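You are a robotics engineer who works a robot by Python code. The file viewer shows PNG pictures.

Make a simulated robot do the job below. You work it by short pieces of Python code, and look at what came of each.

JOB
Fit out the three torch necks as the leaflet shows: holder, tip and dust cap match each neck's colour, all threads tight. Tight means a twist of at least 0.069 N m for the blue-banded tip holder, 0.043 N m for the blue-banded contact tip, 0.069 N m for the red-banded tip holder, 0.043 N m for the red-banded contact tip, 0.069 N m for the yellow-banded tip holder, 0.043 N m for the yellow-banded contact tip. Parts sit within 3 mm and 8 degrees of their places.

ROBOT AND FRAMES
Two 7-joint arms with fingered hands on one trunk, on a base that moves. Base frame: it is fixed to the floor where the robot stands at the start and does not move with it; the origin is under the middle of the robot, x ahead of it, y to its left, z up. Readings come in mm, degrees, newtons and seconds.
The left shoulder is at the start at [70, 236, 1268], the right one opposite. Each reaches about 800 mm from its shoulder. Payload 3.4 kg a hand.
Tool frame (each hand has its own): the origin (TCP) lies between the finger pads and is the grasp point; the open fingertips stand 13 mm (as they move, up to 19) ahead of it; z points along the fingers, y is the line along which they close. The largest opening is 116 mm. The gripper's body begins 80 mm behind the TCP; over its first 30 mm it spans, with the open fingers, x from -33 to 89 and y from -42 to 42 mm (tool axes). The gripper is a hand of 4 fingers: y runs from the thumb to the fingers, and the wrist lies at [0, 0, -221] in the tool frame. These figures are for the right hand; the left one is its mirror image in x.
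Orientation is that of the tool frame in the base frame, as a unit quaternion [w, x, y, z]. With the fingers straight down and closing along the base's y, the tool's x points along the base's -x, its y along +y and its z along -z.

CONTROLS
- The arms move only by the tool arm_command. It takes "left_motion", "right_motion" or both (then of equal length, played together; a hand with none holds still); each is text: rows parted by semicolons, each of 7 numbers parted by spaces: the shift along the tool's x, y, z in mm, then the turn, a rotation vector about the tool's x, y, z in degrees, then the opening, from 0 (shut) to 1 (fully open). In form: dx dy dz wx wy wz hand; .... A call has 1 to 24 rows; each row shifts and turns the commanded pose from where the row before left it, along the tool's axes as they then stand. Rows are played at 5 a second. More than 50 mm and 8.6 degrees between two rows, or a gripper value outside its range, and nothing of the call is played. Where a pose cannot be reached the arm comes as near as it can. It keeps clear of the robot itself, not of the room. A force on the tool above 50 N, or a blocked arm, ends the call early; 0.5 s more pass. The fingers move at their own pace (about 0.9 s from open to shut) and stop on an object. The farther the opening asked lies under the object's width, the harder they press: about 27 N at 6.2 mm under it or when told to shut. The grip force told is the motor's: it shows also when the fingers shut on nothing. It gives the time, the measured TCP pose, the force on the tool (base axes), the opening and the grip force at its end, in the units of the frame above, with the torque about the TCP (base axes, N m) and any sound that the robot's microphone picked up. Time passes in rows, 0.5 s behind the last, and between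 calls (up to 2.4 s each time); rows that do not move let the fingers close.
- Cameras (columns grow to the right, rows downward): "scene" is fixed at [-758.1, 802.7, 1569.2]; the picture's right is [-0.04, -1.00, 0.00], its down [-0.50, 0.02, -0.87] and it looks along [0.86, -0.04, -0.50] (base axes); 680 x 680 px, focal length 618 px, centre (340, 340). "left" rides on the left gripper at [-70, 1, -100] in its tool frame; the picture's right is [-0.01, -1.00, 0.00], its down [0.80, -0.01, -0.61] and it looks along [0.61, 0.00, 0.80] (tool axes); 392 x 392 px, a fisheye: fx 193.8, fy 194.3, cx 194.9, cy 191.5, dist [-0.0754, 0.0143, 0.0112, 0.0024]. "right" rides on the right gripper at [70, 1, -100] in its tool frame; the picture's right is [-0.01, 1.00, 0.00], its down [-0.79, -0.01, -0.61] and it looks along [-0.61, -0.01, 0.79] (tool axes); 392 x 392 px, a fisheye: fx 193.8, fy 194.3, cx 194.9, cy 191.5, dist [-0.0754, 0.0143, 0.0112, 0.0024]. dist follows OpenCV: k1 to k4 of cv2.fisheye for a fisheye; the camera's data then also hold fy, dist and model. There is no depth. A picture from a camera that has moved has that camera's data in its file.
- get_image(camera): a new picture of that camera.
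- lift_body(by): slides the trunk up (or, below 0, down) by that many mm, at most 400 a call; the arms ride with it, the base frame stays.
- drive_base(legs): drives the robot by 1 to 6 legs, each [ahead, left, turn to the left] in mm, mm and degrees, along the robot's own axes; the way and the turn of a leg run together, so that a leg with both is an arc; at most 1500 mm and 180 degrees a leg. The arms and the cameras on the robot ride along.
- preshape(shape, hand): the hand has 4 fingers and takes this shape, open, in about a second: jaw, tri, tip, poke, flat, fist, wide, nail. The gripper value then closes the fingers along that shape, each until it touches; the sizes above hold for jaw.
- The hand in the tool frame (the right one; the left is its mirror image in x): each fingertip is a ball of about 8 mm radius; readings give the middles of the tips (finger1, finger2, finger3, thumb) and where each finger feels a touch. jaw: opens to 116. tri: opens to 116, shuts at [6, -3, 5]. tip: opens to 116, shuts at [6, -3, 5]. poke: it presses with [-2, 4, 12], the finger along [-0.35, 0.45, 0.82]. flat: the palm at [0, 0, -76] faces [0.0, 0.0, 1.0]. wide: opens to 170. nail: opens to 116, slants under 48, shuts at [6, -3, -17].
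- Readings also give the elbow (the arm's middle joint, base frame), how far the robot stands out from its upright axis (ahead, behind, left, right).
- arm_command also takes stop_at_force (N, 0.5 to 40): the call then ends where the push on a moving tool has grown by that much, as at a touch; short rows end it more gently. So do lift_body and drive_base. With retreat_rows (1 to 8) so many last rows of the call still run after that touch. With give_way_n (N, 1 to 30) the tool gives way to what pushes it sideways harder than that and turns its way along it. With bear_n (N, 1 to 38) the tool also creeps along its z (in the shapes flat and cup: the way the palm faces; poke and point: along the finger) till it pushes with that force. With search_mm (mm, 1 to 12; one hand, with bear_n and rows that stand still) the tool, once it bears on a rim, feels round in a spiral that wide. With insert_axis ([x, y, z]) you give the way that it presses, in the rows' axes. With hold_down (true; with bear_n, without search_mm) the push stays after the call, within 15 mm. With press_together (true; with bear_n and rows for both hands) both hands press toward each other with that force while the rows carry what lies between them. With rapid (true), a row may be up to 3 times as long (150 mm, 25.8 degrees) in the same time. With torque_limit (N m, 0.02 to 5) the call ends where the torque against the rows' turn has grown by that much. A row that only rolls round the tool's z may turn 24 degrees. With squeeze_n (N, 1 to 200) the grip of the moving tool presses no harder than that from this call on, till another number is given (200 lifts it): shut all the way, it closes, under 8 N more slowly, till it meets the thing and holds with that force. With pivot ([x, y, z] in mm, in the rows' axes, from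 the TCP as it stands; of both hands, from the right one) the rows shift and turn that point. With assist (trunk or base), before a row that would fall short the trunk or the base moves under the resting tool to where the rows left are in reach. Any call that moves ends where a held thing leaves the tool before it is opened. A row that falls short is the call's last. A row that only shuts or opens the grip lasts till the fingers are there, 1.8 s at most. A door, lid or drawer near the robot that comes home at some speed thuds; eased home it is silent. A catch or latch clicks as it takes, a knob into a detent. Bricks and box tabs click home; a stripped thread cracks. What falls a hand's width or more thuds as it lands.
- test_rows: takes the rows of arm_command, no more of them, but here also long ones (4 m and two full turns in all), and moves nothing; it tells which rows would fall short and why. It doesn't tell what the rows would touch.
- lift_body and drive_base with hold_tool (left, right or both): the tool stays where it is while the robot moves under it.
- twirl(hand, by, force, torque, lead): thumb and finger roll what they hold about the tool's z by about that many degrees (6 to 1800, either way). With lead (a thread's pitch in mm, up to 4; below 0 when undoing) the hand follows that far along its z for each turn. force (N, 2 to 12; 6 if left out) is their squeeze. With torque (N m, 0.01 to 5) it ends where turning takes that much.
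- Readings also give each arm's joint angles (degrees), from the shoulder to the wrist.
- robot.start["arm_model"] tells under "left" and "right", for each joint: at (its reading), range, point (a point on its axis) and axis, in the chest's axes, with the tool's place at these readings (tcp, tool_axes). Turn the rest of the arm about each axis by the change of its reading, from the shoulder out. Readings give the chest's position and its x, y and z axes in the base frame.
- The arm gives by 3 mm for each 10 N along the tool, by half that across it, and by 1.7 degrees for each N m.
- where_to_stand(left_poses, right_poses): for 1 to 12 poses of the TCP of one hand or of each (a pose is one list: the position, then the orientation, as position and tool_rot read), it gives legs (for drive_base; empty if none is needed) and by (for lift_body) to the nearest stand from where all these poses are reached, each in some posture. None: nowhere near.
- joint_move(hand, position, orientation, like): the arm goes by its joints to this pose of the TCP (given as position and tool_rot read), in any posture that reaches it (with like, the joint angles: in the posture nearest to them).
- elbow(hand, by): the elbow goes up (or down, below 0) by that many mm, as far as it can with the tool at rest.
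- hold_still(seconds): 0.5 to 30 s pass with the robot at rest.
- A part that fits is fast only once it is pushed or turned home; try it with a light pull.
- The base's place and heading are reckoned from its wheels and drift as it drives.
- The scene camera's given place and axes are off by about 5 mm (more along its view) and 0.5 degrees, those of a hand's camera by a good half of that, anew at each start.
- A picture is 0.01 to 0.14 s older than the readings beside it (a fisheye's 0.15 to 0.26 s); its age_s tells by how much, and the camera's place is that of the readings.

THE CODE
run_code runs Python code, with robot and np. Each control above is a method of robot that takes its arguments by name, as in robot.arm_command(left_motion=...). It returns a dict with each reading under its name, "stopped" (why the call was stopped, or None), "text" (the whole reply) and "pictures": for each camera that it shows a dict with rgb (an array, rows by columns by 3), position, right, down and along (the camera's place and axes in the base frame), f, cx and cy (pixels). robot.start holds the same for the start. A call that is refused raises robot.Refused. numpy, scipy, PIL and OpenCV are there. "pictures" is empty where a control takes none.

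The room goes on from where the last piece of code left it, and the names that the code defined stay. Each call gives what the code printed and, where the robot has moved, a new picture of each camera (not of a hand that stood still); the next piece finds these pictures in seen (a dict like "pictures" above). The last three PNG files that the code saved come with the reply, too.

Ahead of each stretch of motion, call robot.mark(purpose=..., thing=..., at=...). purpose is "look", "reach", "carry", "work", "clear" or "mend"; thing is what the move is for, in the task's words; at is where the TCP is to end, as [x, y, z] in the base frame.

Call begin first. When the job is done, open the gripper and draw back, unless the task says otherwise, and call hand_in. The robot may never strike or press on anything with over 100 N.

Request:
begin()

```text
The code runs in /workdir/runs/start0.
t: 0.0
left_position: [245.5, 374.6, 1155.9]
left_tool_rot: [-0.001, 0.0, 1.0, 0.0]
left_force: [-0.1, 1.6, -0.4]
left_ft_torque: [0.01, 0.05, -0.01]
left_grip_width: 115.6
left_gripper_force: 0.3
left_shape: jaw
left_fingertips: [[-18.9, 65.3, 5.1], [19.1, 65.9, 5.9], [18.8, -66.3, 5.2], [-19.7, -66.2, 5.2]]
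left_joint angles: [62.5, 124.6, -42.5, 141.4, -61.7, 92.4, -66.2]
left_elbow: [-43.9, 472.0, 1351.9]
right_position: [284.8, 9.4, 1221.6]
right_tool_rot: [-0.001, 0.001, 1.0, 0.0]
right_force: [-0.3, -0.8, 0.2]
right_ft_torque: [0.02, 0.0, 0.0]
right_grip_width: 115.8
right_gripper_force: 0.1
right_shape: jaw
right_fingertips: [[19.1, 65.9, 5.3], [-18.5, 65.6, 5.1], [-18.6, -65.7, 5.6], [19.0, -66.1, 4.7]]
right_joint angles: [146.0, 16.8, -104.4, 112.7, -38.0, 77.2, 172.5]
right_elbow: [225.9, -285.8, 1487.3]
trunk travel left (down, up): [-775.0, 165.0]
robot x, y, heading: [-2.7, -1.3, -0.0]
stands out: [340.0, 263.0, 548.0, 345.0]
chest position: [2.2, 0.1, 1267.8]
chest axes: [[1.0, 0.0, -0.0011], [0.0, 1.0, -0.0013], [0.0011, 0.0013, 1.0]]
at 0 s; pictures: scene, right, left
```

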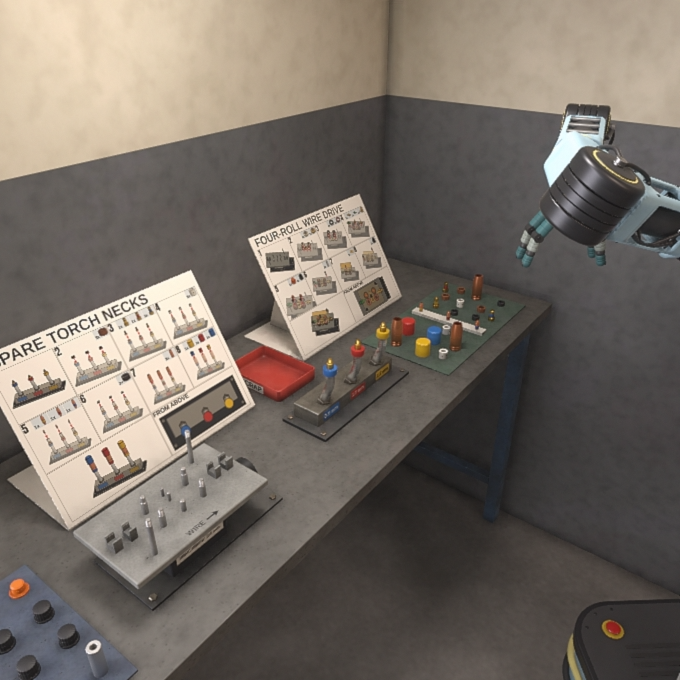

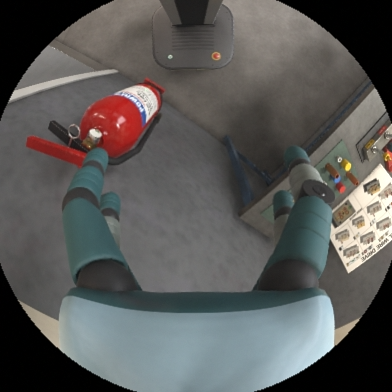

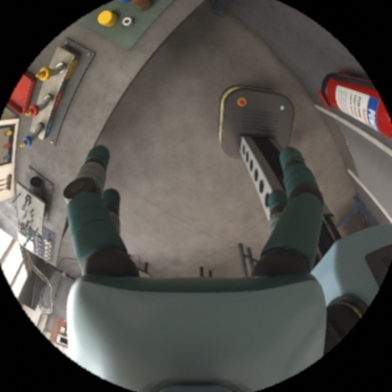

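```python
import numpy as np, cv2, json
from PIL import Image
S=robot.start
print(S.keys())
for k,v in S['pictures'].items():
    print(k,{a:(b if a!='rgb' else b.shape) for a,b in v.items()})
print(S['arm_model'])
def crop(p,box,name,scale=4):
    im=Image.fromarray(p['rgb'] if isinstance(p,dict) else p).crop(box)
    im=im.resize((int(im.width*scale),int(im.height*scale)),Image.LANCZOS); im.save(name)
sc=S['pictures']['scene']
crop(sc,(0,260,270,540),'a.png',4)
crop(sc,(270,260,540,450),'b.png',5)
crop(sc,(230,180,420,370),'c.png',5)
```

```text
dict_keys(['stopped', 'text', 't', 'left_position', 'left_tool_rot', 'left_force', 'left_ft_torque', 'left_grip_width', 'left_gripper_force', 'left_shape', 'left_fingertips', 'left_joint angles', 'left_elbow', 'right_position', 'right_tool_rot', 'right_force', 'right_ft_torque', 'right_grip_width', 'right_gripper_force', 'right_shape', 'right_fingertips', 'right_joint angles', 'right_elbow', 'trunk travel left (down, up)', 'robot x, y, heading', 'stands out', 'chest position', 'chest axes', 'pictures', 'arm_model'])
scene {'position': array([-758.1,  802.7, 1569.2]), 'right': array([-0.0424, -0.9991,  0.    ]), 'down': array([-0.501 ,  0.0213, -0.8652]), 'along': array([ 0.8644, -0.0367, -0.5014]), 'f': 617.7, 'cx': 340.0, 'cy': 340.0, 'age_s': 0.108, 'rgb': (680, 680, 3)}
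right {'position': array([ 215. ,   11.1, 1319.5]), 'right': array([0.0087, 1.    , 0.    ]), 'down': array([ 0.7961, -0.007 ,  0.6051]), 'along': array([ 0.6051, -0.0053, -0.7961]), 'f': 193.8, 'cx': 194.9, 'cy': 191.5, 'fy': 194.3, 'dist': array([-0.0754,  0.0143,  0.0112,  0.0024]), 'model': 'fisheye', 'age_s': 0.195, 'rgb': (392, 392, 3)}
left {'position': array([ 315.5,  375.2, 1255.9]), 'right': array([ 0.0076, -1.    ,  0.0023]), 'down': array([-0.7945, -0.0046,  0.6074]), 'along': array([-0.6074, -0.0065, -0.7944]), 'f': 193.8, 'cx': 194.9, 'cy': 191.5, 'fy': 194.3, 'dist': array([-0.0754,  0.0143,  0.0112,  0.0024]), 'model': 'fisheye', 'age_s': 0.177, 'rgb': (392, 392, 3)}
{'left': {'at': [62.47, 124.63, -42.54, 141.41, -61.73, 92.4, -66.18], 'range': [[-66.0, 170.0], [-23.0, 147.0], [-147.0, 147.0], [2.0, 144.0], [-164.0, 164.0], [-115.0, 115.0], [-172.0, 172.0]], 'point': [[68.6, 167.5, 0.4], [68.6, 234.4, 0.5], [27.2, 301.9, 22.1], [-45.4, 470.4, 83.9], [53.0, 454.5, 101.6], [241.6, 371.2, 110.3], [241.7, 371.3, 55.3]], 'axis': [[0.0, -1.0, -0.0013], [0.4613, -0.0012, 0.8873], [0.5042, -0.8225, -0.2632], [0.2261, 0.4198, -0.879], [-0.914, 0.4035, -0.0423], [0.4038, 0.9148, 0.0019], [-0.0011, -0.0016, 1.0]], 'slides': [False, False, False, False, False, False, False], 'tcp': [241.9, 371.6, -111.1], 'tool_axes': [[-1.0, 0.0, -0.0011], [0.0, 1.0, 0.0016], [0.0011, 0.0016, -1.0]]}, 'right': {'at': [146.02, 16.77, -104.4, 112.7, -38.03, 77.2, 172.47], 'range': [[-66.0, 170.0], [-23.0, 147.0], [-147.0, 147.0], [2.0, 144.0], [-164.0, 164.0], [-115.0, 115.0], [-172.0, 172.0]], 'point': [[68.6, -170.9, -0.1], [68.6, -237.8, -0.1], [112.4, -261.5, 65.0], [225.1, -290.4, 219.8], [255.6, -193.8, 220.5], [282.1, 5.8, 175.2], [282.1, 5.9, 120.2]], 'axis': [[0.0, -1.0, -0.0013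], [0.8299, 0.0007, -0.5579], [0.5342, -0.2895, 0.7942], [-0.7638, 0.2373, 0.6002], [0.128, 0.9672, -0.2195], [-0.9914, 0.131, -0.0011], [0.0013, 0.0019, -1.0]], 'slides': [False, False, False, False, False, False, False], 'tcp': [282.3, 6.2, -46.2], 'tool_axes': [[-1.0, -0.0001, -0.0013], [-0.0001, 1.0, 0.0019], [0.0013, 0.0019, -1.0]]}}
at 0 s; pictures: a.png, b.png, c.png
```

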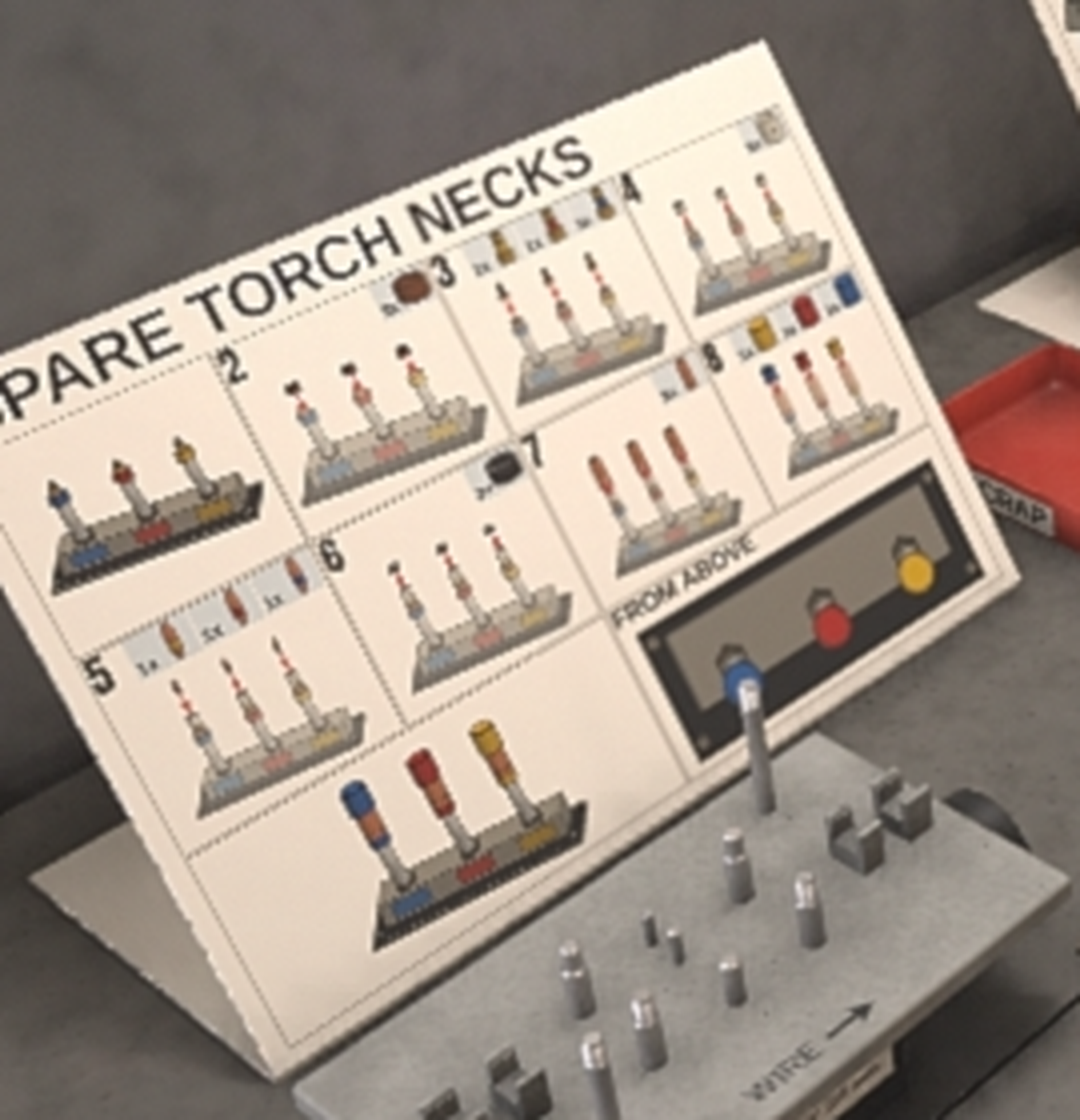

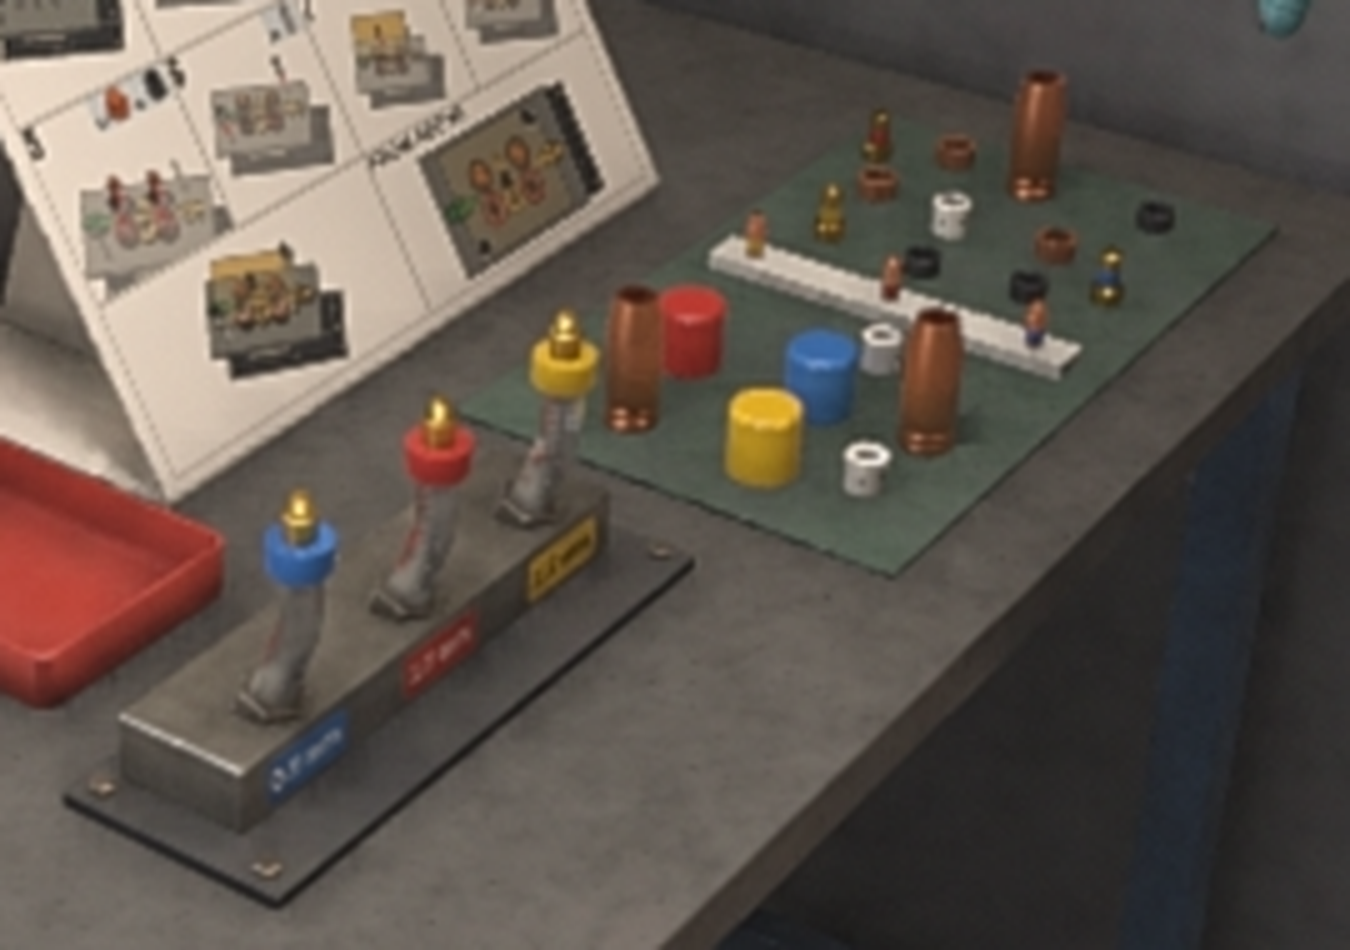

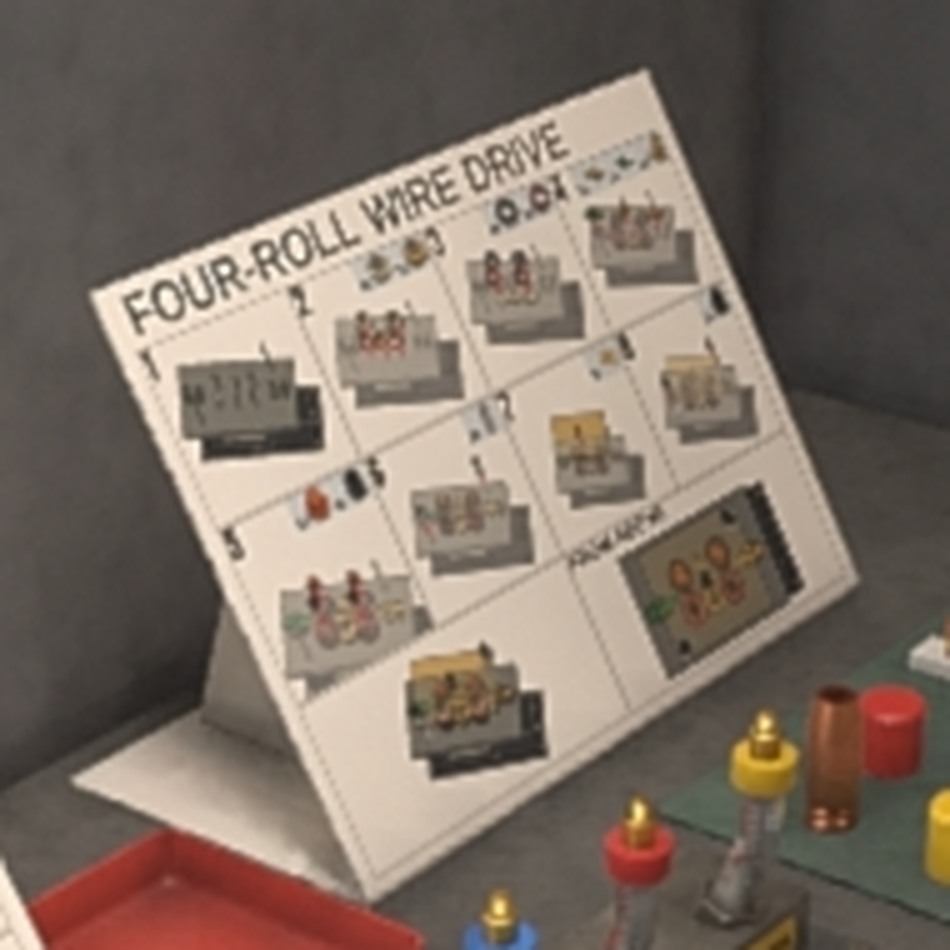

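```python
L=S['pictures']['left'];R=S['pictures']['right']
crop(L,(0,0,196,196),'a.png',6)
crop(R,(270,100,392,290),'b.png',6)
ims=[robot.get_image(camera='scene') for i in range(3)]
print(ims[0].keys(), ims[0]['text'])
a=[i['pictures']['scene']['rgb'].astype(float) for i in ims]
print(np.abs(a[0]-a[1]).mean(), np.abs(a[0]-sc['rgb']).mean())
crop(sc,(90,280,230,420),'c.png',8)
```

```text
dict_keys(['stopped', 'text', 'taken', 'pictures']) taken
0.7980889561707035 0.8023875432525952
at 0 s; pictures: a.png, b.png, c.png
```

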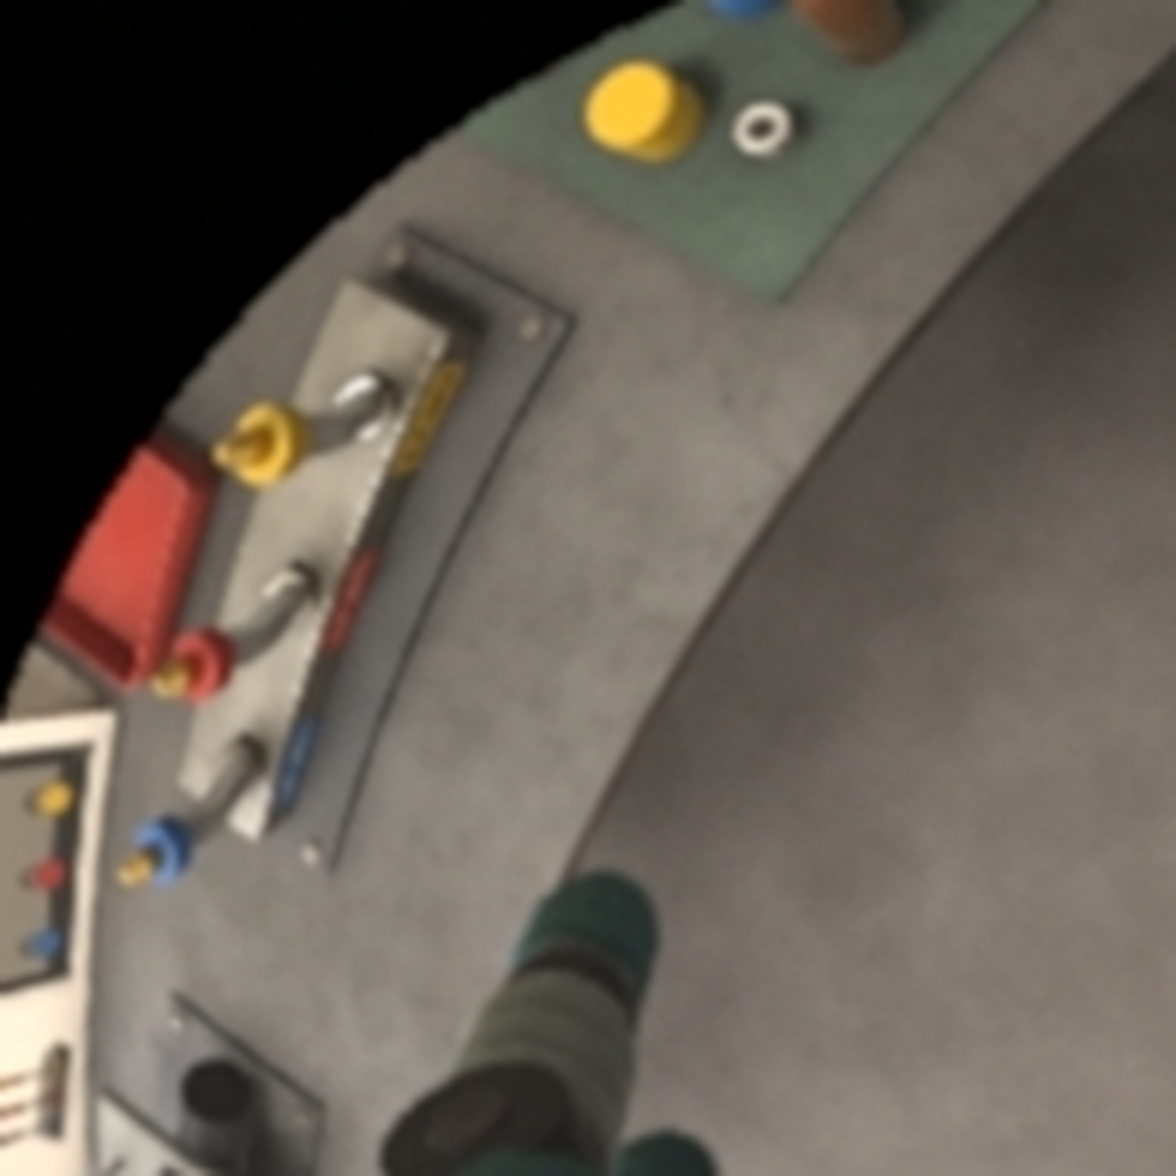

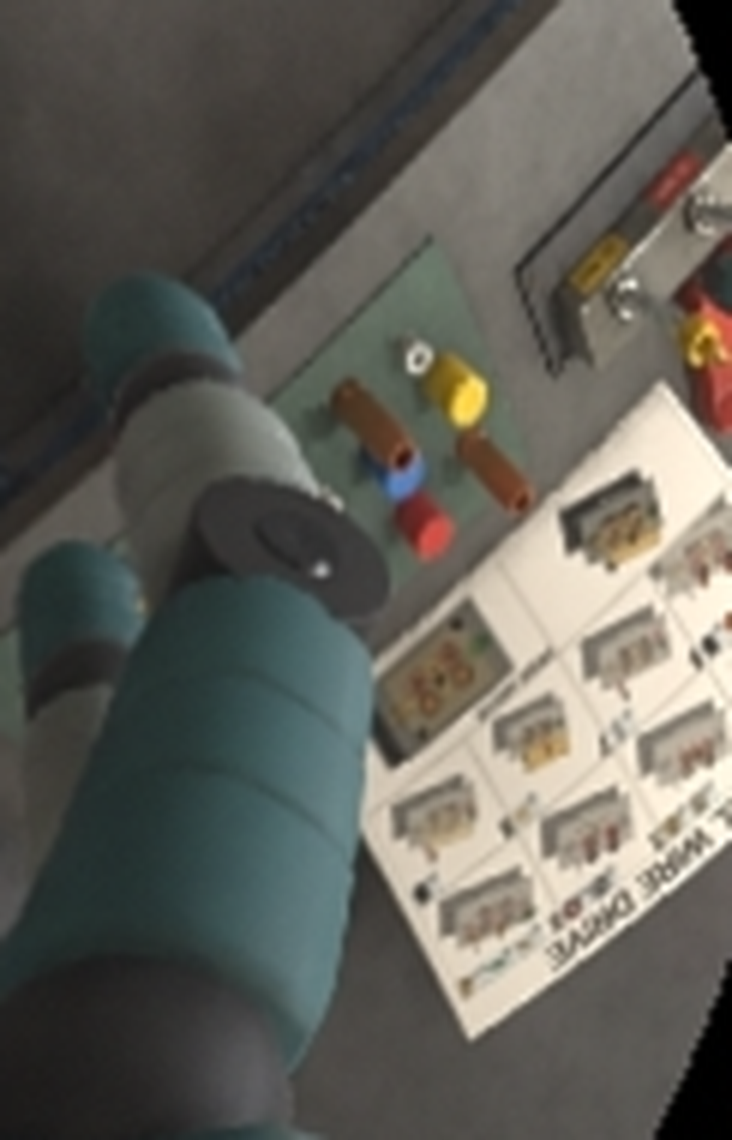

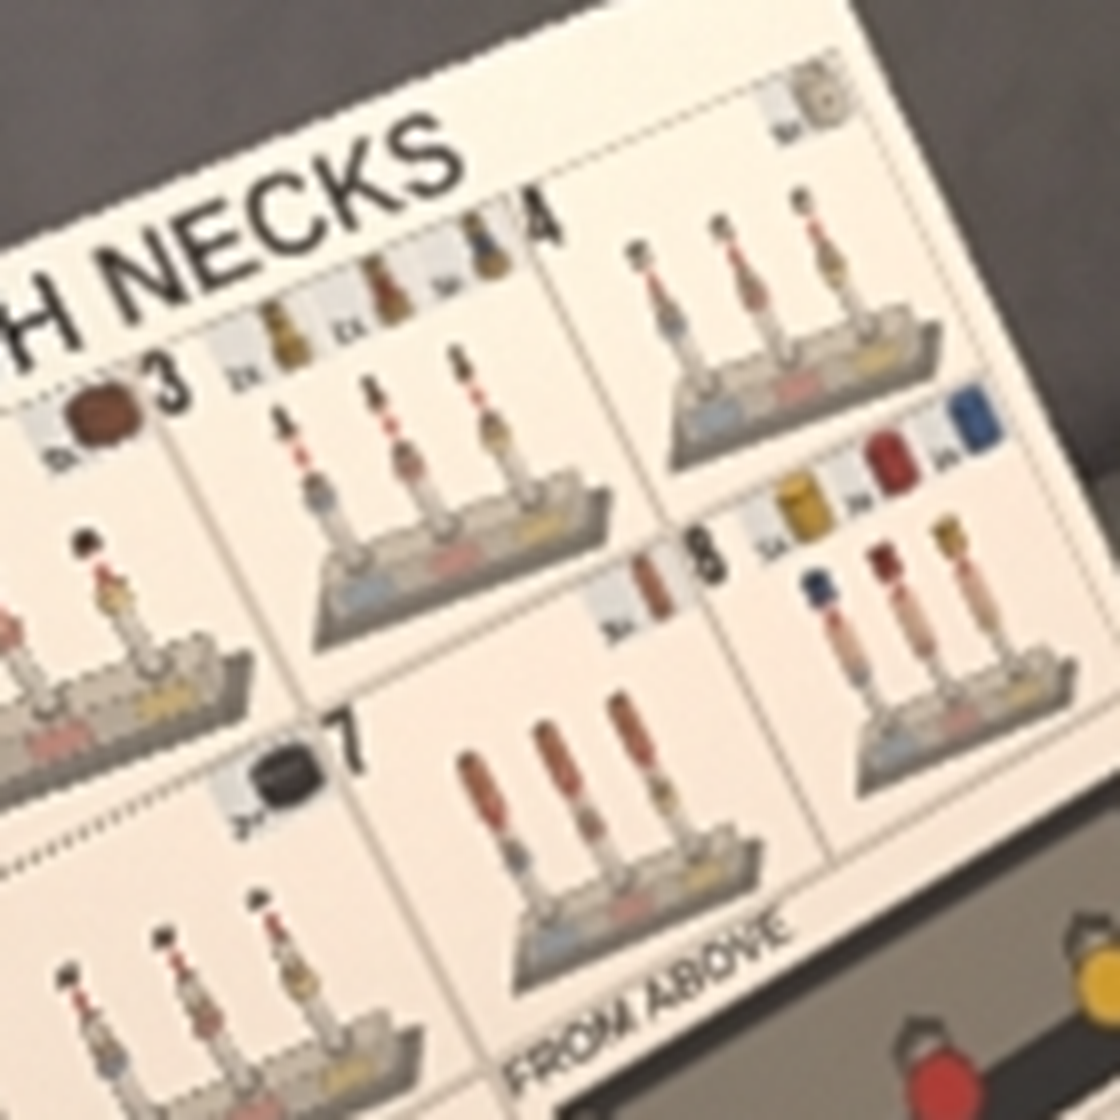

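```python
from scipy.spatial.transform import Rotation as Rot
from scipy.optimize import least_squares
np.set_printoptions(precision=1,suppress=True,linewidth=160)
def camR(p): return np.stack([p['right'],p['down'],p['along']],1)
def ray(p,u,v):
    if p.get('model')=='fisheye':
        x=(u-p['cx'])/p['f'];y=(v-p['cy'])/p['fy'];td=np.hypot(x,y);k=p['dist'];t=td
        for i in range(20):
            fv=t*(1+k[0]*t**2+k[1]*t**4+k[2]*t**6+k[3]*t**8)-td
            t-=fv/(1+3*k[0]*t**2+5*k[1]*t**4+7*k[2]*t**6+9*k[3]*t**8)
        d=np.array([x/max(td,1e-9)*np.sin(t),y/max(td,1e-9)*np.sin(t),np.cos(t)])
    else: d=np.array([(u-p['cx'])/p['f'],(v-p['cy'])/p['f'],1.])
    d=camR(p)@d; return d/np.linalg.norm(d)
def proj(p,X):
    X=np.asarray(X,float);c=(X-p['position'])@camR(p)
    if p.get('model')=='fisheye':
        r=np.hypot(c[...,0],c[...,1]);t=np.arctan2(r,c[...,2]);k=p['dist']
        td=t*(1+k[0]*t**2+k[1]*t**4+k[2]*t**6+k[3]*t**8);s=td/np.maximum(r,1e-9)
        return np.stack([p['cx']+p['f']*c[...,0]*s,p['cy']+p['fy']*c[...,1]*s],-1)
    return np.stack([p['cx']+p['f']*c[...,0]/c[...,2],p['cy']+p['f']*c[...,1]/c[...,2]],-1)
def tri(obs):
    A=np.zeros((3,3));b=np.zeros(3)
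    for p,u,v in obs:
        d=ray(p,u,v);M=np.eye(3)-np.outer(d,d);A+=M;b+=M@p['position']
    X=np.linalg.solve(A,b)
    return X,[np.round(proj(p,X)-[u,v],1) for p,u,v in obs]
def onz(p,u,v,z):
    d=ray(p,u,v);return p['position']+d*(z-p['position'][2])/d[2]
def B(u,v): return (sc,270+u/5-.5,260+v/5-.5)
def Lp(u,v): return (L,u/6-.5,v/6-.5)
def Rp(u,v): return (R,270+u/6-.5,100+v/6-.5)
pts={'matcorner':[B(893,577),Lp(783,302),Rp(433,236)],
'plate FR':[B(694,560),Lp(575,318),Rp(517,270)],
'plate FL':[B(278,902),Lp(333,872)],
'ycap':[B(764,408),Lp(630,105),Rp(467,405)],
'white':[B(867,455),Lp(763,128),Rp(418,358)],
'yneck top':[B(566,313),Lp(222,455)],
'rneck top':[B(439,399),Lp(162,682)],
'bneck top':[B(300,493),Lp(128,874)],
'nozA top':[B(937,314),Rp(402,458)],
'nozB top':[B(637,293),Rp(520,503)],
}
for k,o in pts.items(): print(k,*tri(o))
```

```text
matcorner [370.5 517.7 821.6] [array([-0.6, -0.7]), array([-0.1,  1.4]), array([-0.6,  0.4])]
plate FR [381.4 604.2 825.5] [array([-0.4, -0.6]), array([-0.,  2.]), array([-0.6,  0.9])]
plate FL [157.1 792.7 821.7] [array([-0.3, -0.3]), array([0.2, 0. ])]
ycap [460.5 562.5 856.6] [array([-0.4, -0.7]), array([0. , 0.9]), array([-0.3,  0.1])]
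white [441.8 517.4 841.4] [array([-0.5, -0.7]), array([0.1, 1.3]), array([-0.4,  0.5])]
yneck top [360.2 667.9 962.5] [array([-0.4, -0.6]), array([0.7, 0.1])]
rneck top [292.9 724.5 961.1] [array([-0.2, -0.3]), array([0.3, 0. ])]
bneck top [224.4 781.2 961.5] [array([-0.3, -0.4]), array([0.3, 0. ])]
nozA top [478.4 481.2 892.3] [array([ 0., -0.]), array([0., 0.])]
nozB top [505.9 616.5 892.3] [array([-0.1, -0.2]), array([-0. , -0.1])]
at 0 s; pictures: none, as the robot has not moved
```

```python
acc=np.mean([robot.get_image(camera='scene')['pictures']['scene']['rgb'].astype(float) for i in range(8)],0)
sc_avg=acc.round().astype(np.uint8)
def gridcrop(img,box,name,scale=8,step=10,gamma=1.0):
    from PIL import ImageDraw
    img=img['rgb'] if isinstance(img,dict) else img
    if gamma!=1: img=(255*(img/255.)**gamma).astype(np.uint8)
    im=Image.fromarray(img).crop(box);im=im.resize((im.width*scale,im.height*scale),Image.BICUBIC)
    d=ImageDraw.Draw(im)
    for u in range((box[0]//step+1)*step,box[2],step):
        x=(u-box[0]+.5)*scale;d.line([x,0,x,8],fill='yellow');d.text((x+2,8),str(u),fill='yellow')
    for v in range((box[1]//step+1)*step,box[3],step):
        y=(v-box[1]+.5)*scale;d.line([0,y,8,y],fill='yellow');d.text((10,y-5),str(v),fill='yellow')
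    if name: im.save(name)
    return im
gridcrop(sc_avg,(405,265,520,345),'a.png',12,gamma=.8)
gridcrop(sc_avg,(370,305,480,380),'b.png',12,gamma=.8)
gridcrop(sc_avg,(305,315,405,415),'c.png',12,gamma=.8)
```

```text
at 0 s; pictures: a.png, b.png, c.png
```

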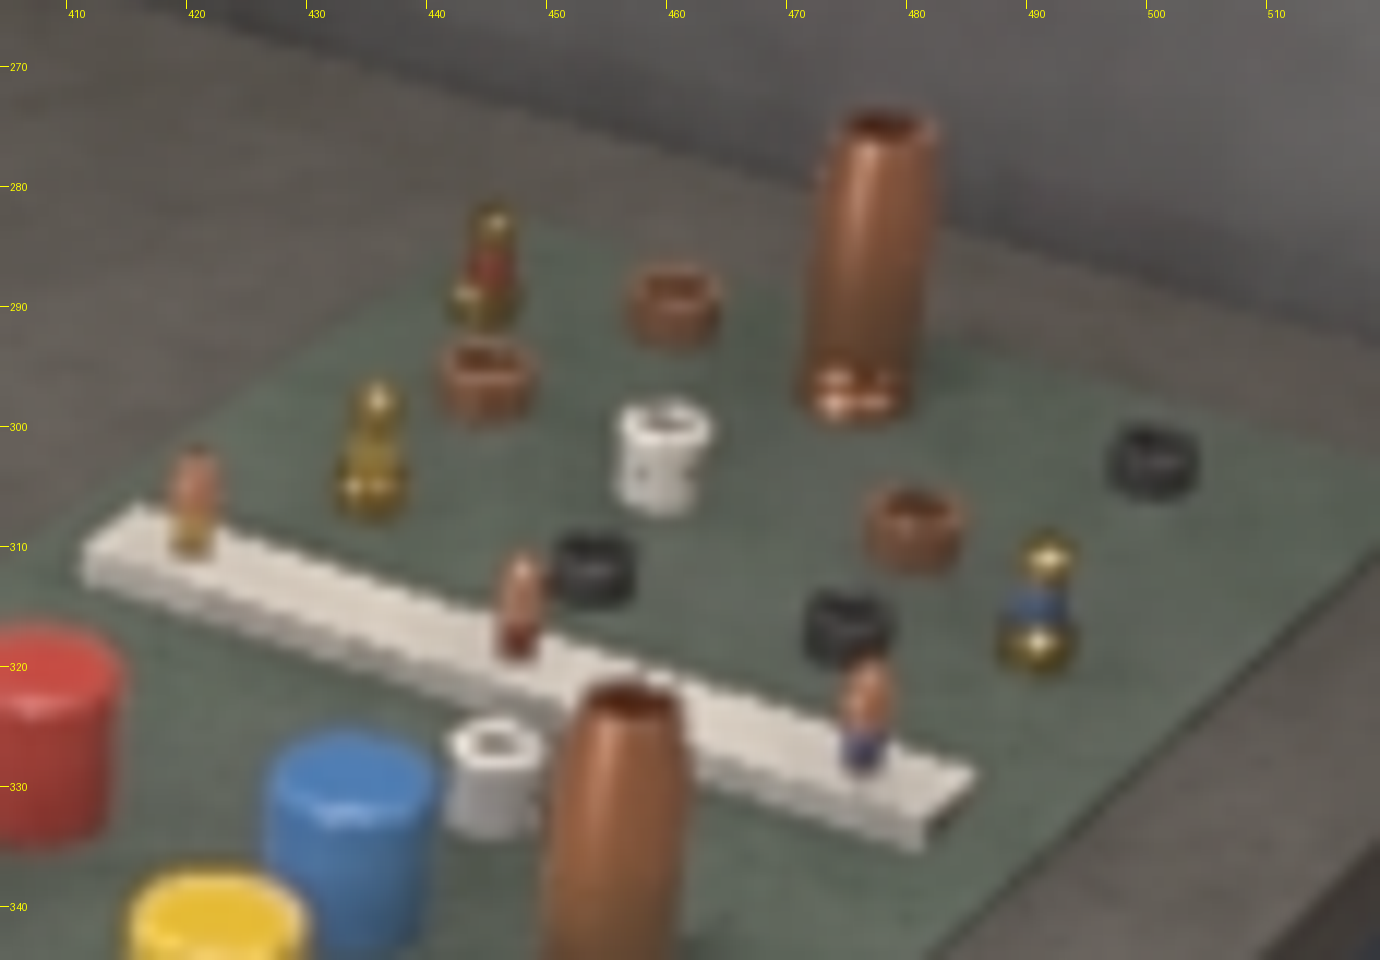

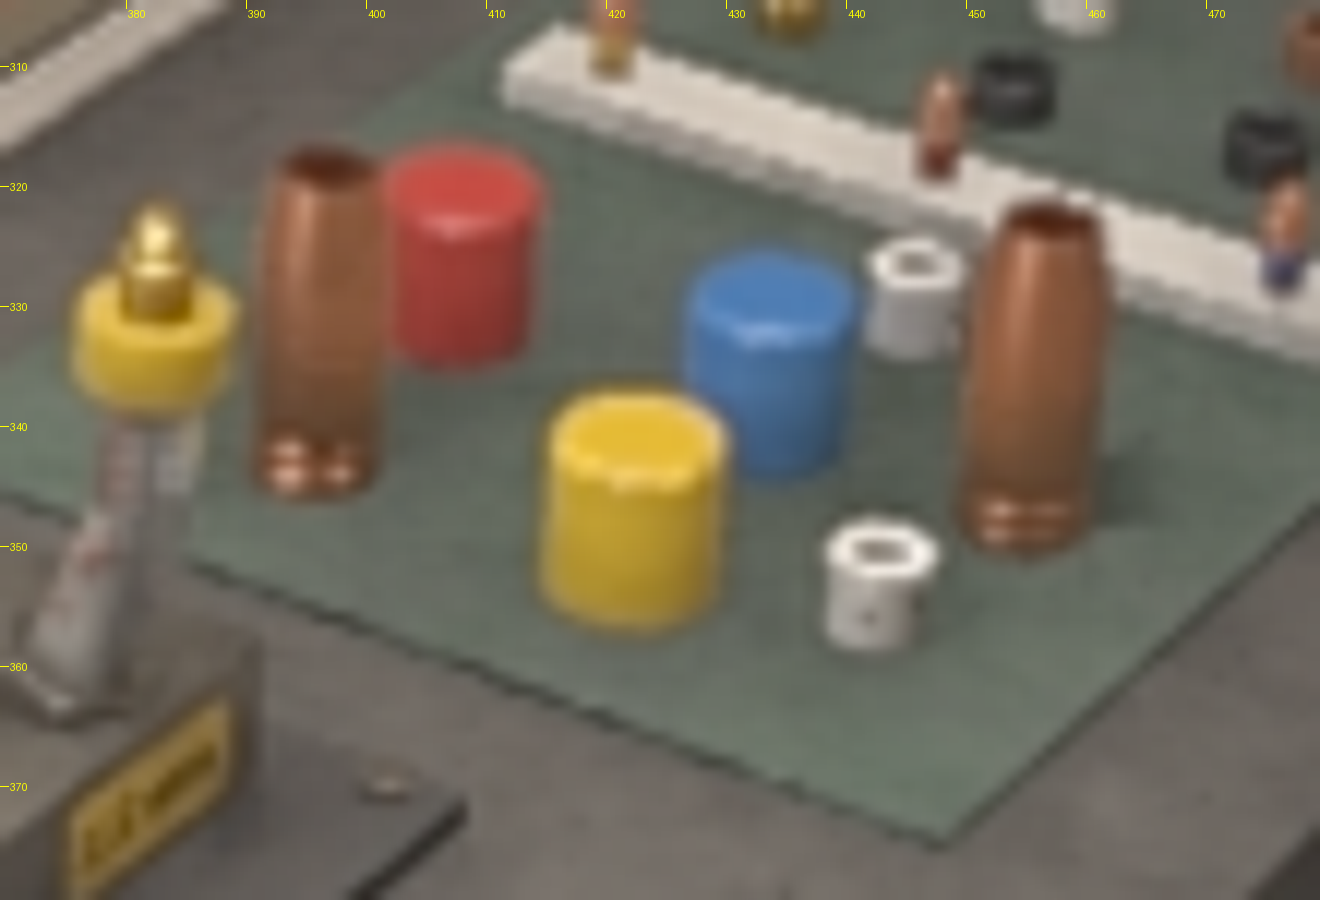

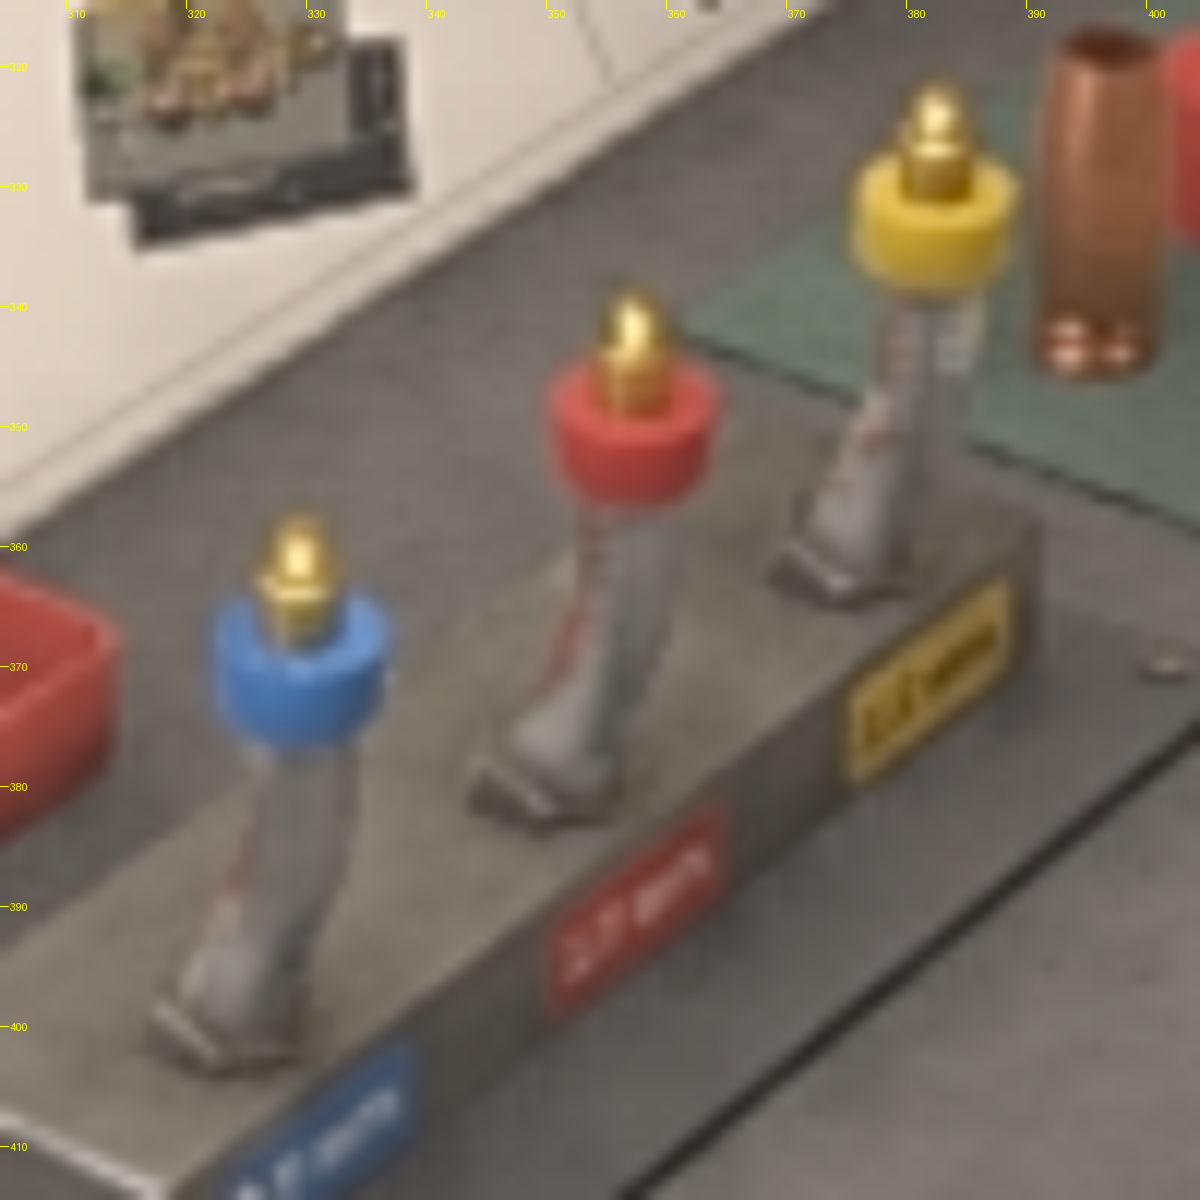

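```python
ZM=822
def A_(u,v): return (405+u/12-.5,265+v/12-.5)
def B_(u,v): return (370+u/12-.5,305+v/12-.5)
def C_(u,v): return (305+u/12-.5,315+v/12-.5)
# name: bottom-centre px, top-centre px, width px(12x)
raw={'ins1':(A_(486,402),A_(488,360),96),'ins2':(A_(673,328),A_(675,285),96),'ins3':(A_(912,550),A_(916,505),100),
'hR':(A_(484,312),A_(493,205),72),'hY':(A_(370,502),A_(378,382),75),'hB':(A_(1037,655),A_(1050,535),78),
'dif1':(A_(657,496),A_(664,421),94),'dif2':(A_(491,815),A_(497,743),96),'dif3':(B_(872,626),B_(882,549),110),
'blk1':(A_(592,588),A_(595,552),90),'blk2':(A_(846,648),A_(850,612),90),'blk3':(A_(1152,480),A_(1155,445),92),
'noz1':(A_(855,398),A_(884,124),120),'noz2':(B_(1024,522),B_(1051,218),140),'noz3':(B_(314,468),B_(328,166),128),
'cR':(B_(456,330),B_(461,186),160),'cB':(B_(765,440),B_(771,295),170),'cY':(B_(629,586),B_(638,438),178)}
P0={}
for k,(b,t,w) in raw.items():
    X=onz(sc,*b,ZM)
    h=least_squares(lambda h:proj(sc,X+[0,0,h[0]])-t,[10]).x[0]
    P0[k]=X
    print(k,X,'h %.1f'%h,'d %.1f'%(w/12*((X-sc['position'])@sc['along'])/sc['f']))
for k,(b,t,w) in {'tY':(A_(190,550),A_(197,448),54),'tR':(A_(517,652),A_(524,550),54),'tB':(A_(862,765),A_(872,660),56)}.items():
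    X=onz(sc,*b,ZM+10);P0[k]=X
    h=least_squares(lambda h:proj(sc,X+[0,0,h[0]])-t,[10]).x[0]
    print(k,X,'h %.1f'%h,'d %.1f'%(w/12*((X-sc['position'])@sc['along'])/sc['f']))
th=np.radians(50);EB=np.array([np.cos(th),np.sin(th),0]);EL=np.array([-np.sin(th),np.cos(th),0])
N0={'Y':np.array([360.2,667.9,962]),'R':np.array([292.9,724.5,962]),'B':np.array([224.4,781.2,962])}
for k,X in {**P0,**N0}.items(): print(k,'in %.0f left %.0f'%(X@EB,X@EL))
for nm,uv in {'edge1':(215,648),'edge2':(549,305),'corner':(388,262),'wall':(510,290),'leaf2R':(401,297),'leaf2L':(304,360),'leaf1R':(254,404),'leaf1L':(68,529)}.items():
    X=onz(sc,*uv,820);print(nm,X,'in %.0f left %.0f'%(X@EB,X@EL))
for nm,uv in {'leaf2TR':(359,194),'leaf2TL':(248,238)}.items():
  for z in(1000,1040,1080):
    X=onz(sc,*uv,z);print(nm,X,'in %.0f left %.0f'%(X@EB,X@EL))
```

```text
ins1 [746.6 451.6 822. ] h 10.5 d 21.9
ins2 [783.3 400.8 822. ] h 10.8 d 22.3
ins3 [669.9 372.1 822. ] h 10.9 d 21.9
hR [793.7 443.  822. ] h 27.2 d 16.8
hY [697.9 486.8 822. ] h 29.4 d 16.6
hB [620.4 357.1 822. ] h 28.6 d 16.7
dif1 [698.1 422.5 822. ] h 18.4 d 20.9
dif2 [556.3 486.8 822. ] h 16.8 d 19.7
dif3 [443.5 516.  822. ] h 17.2 d 21.1
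blk1 [655.1 445.8 822. ] h 8.7 d 19.5
blk2 [625.3 397.1 822. ] h 8.6 d 19.2
blk3 [701.3 310.5 822. ] h 8.5 d 20.5
noz1 [745.1 367.1 822. ] h 67.8 d 27.4
noz2 [480.9 478.9 822. ] h 67.8 d 27.5
noz3 [507.8 615.8 822. ] h 68.0 d 25.5
cR [562.3 579.9 822. ] h 33.5 d 32.9
cB [515.  524.2 822. ] h 33.0 d 34.1
cY [460.2 560.3 822. ] h 33.1 d 34.5
tY [657.4 533.9 832. ] h 24.5 d 11.7
tR [608.  472.3 832. ] h 24.0 d 11.4
tB [556.2 411.1 832. ] h 24.2 d 11.5
ins1 in 826 left -282
ins2 in 811 left -342
ins3 in 716 left -274
hR in 850 left -323
hY in 822 left -222
hB in 672 left -246
dif1 in 772 left -263
dif2 in 731 left -113
dif3 in 680 left -8
blk1 in 763 left -215
blk2 in 706 left -224
blk3 in 689 left -338
noz1 in 760 left -335
noz2 in 676 left -61
noz3 in 798 left 7
cR in 806 left -58
cB in 733 left -58
cY in 725 left 8
tY in 832 left -160
tR in 753 left -162
tB in 672 left -162
Y in 743 left 153
R in 743 left 241
B in 743 left 330
edge1 [-257.6  944.1  820. ] in 558 left 804
edge2 [696.7 180.1 820. ] in 586 left -418
corner [1007.9  579.1  820. ] in 1092 left -400
wall [793.4 258.4 820. ] in 708 left -442
leaf2R [761.9 570.3 820. ] in 927 left -217
leaf2L [445.7 834.1 820. ] in 925 left 195
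leaf1R [279.3 935.3 820. ] in 896 left 387
leaf1L [ -44.4 1203.4  820. ] in 893 left 808
leaf2TR [1123.6  663.8 1000. ] in 1231 left -434
leaf2TR [ 991.4  673.5 1040. ] in 1153 left -326
leaf2TR [ 859.1  683.3 1080. ] in 1076 left -219
leaf2TL [ 755.6  975.1 1000. ] in 1233 left 48
leaf2TL [ 649.2  963.  1040. ] in 1155 left 122
leaf2TL [ 542.8  950.9 1080. ] in 1077 left 195
at 0 s; pictures: none, as the robot has not moved
```

```python
th=np.radians(50.5);EB=np.array([np.cos(th),np.sin(th),0]);EL=np.array([-np.sin(th),np.cos(th),0])
def uv2w(u,v,z): return EB*u+EL*v+np.array([0,0,z])
def rectify(p,img,u0,u1,v0,v1,z,res=1.0,name='a.png',grid=100):
    us=np.arange(u1,u0,-res);vs=np.arange(v1,v0,-res)
    U,V=np.meshgrid(us,vs,indexing='ij')
    X=U[...,None]*EB+V[...,None]*EL+np.array([0,0,z])
    px=proj(p,X).astype(np.float32)
    o=cv2.remap(img,px[...,0],px[...,1],cv2.INTER_CUBIC)
    if grid:
        for u in np.arange(np.ceil(u0/grid)*grid,u1,grid):
            y=int((u1-u)/res);cv2.line(o,(0,y),(12,y),(255,255,0),1);cv2.putText(o,'%d'%u,(14,y+4),0,.4,(255,255,0))
        for v in np.arange(np.ceil(v0/grid)*grid,v1,grid):
            x=int((v1-v)/res);cv2.line(o,(x,0),(x,12),(255,255,0),1);cv2.putText(o,'%d'%v,(x-10,24),0,.4,(255,255,0))
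    if name: Image.fromarray(o).save(name)
    return o
rectify(sc,(255*(sc_avg/255.)**.7).astype(np.uint8),450,1300,-600,900,820,1.2,'a.png')
# wall: corner line and dado line
print('floor leg',[ (onz(sc,492,521,0)@EB,onz(sc,492,521,0)@EL)])
for uv in [(503,510),(600,560),(678,590)]:
    X=onz(sc,*uv,0);print('wall/floor',X@EB,X@EL)
gridcrop(sc_avg,(380,230,680,680),'b.png',3,step=50,gamma=.55)
def quat_psi(psi):
    # psi: azimuth of tool x in base frame, fingers down
    a=np.radians(psi);x=np.array([np.cos(a),np.sin(a),0]);z=np.array([0,0,-1.]);return np.stack([x,np.cross(z,x),z],1)
def R2q(Rm): q=Rot.from_matrix(Rm).as_quat();return [q[3],q[0],q[1],q[2]]
def q2R(q): return Rot.from_quat([q[1],q[2],q[3],q[0]]).as_matrix()
poses=[list(P0[k]+[0,0,8])+R2q(quat_psi(50.5+250)) for k in('hR','ins2','blk3','noz3','dif3')]+[list(N0[k]+[0,0,dz])+R2q(quat_psi(50.5+270)) for k in 'YB' for dz in(-10,120)]
poses=[[float(x) for x in p] for p in poses]
print(robot.where_to_stand(right_poses=poses)['text'])
```

```text
floor leg [(np.float64(628.9781016872861), np.float64(-404.00978073005336))]
wall/floor 620.4949897189508 -473.15011676291147
wall/floor 288.38900619795305 -458.14317638451877
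wall/floor 68.21602838476105 -485.92881261127536
legs: [[150.0, 450.0, 0.0], [0.0, 0.0, 60.0]]
by: 0.0
at 0 s; pictures: scene, a.png, b.png
```

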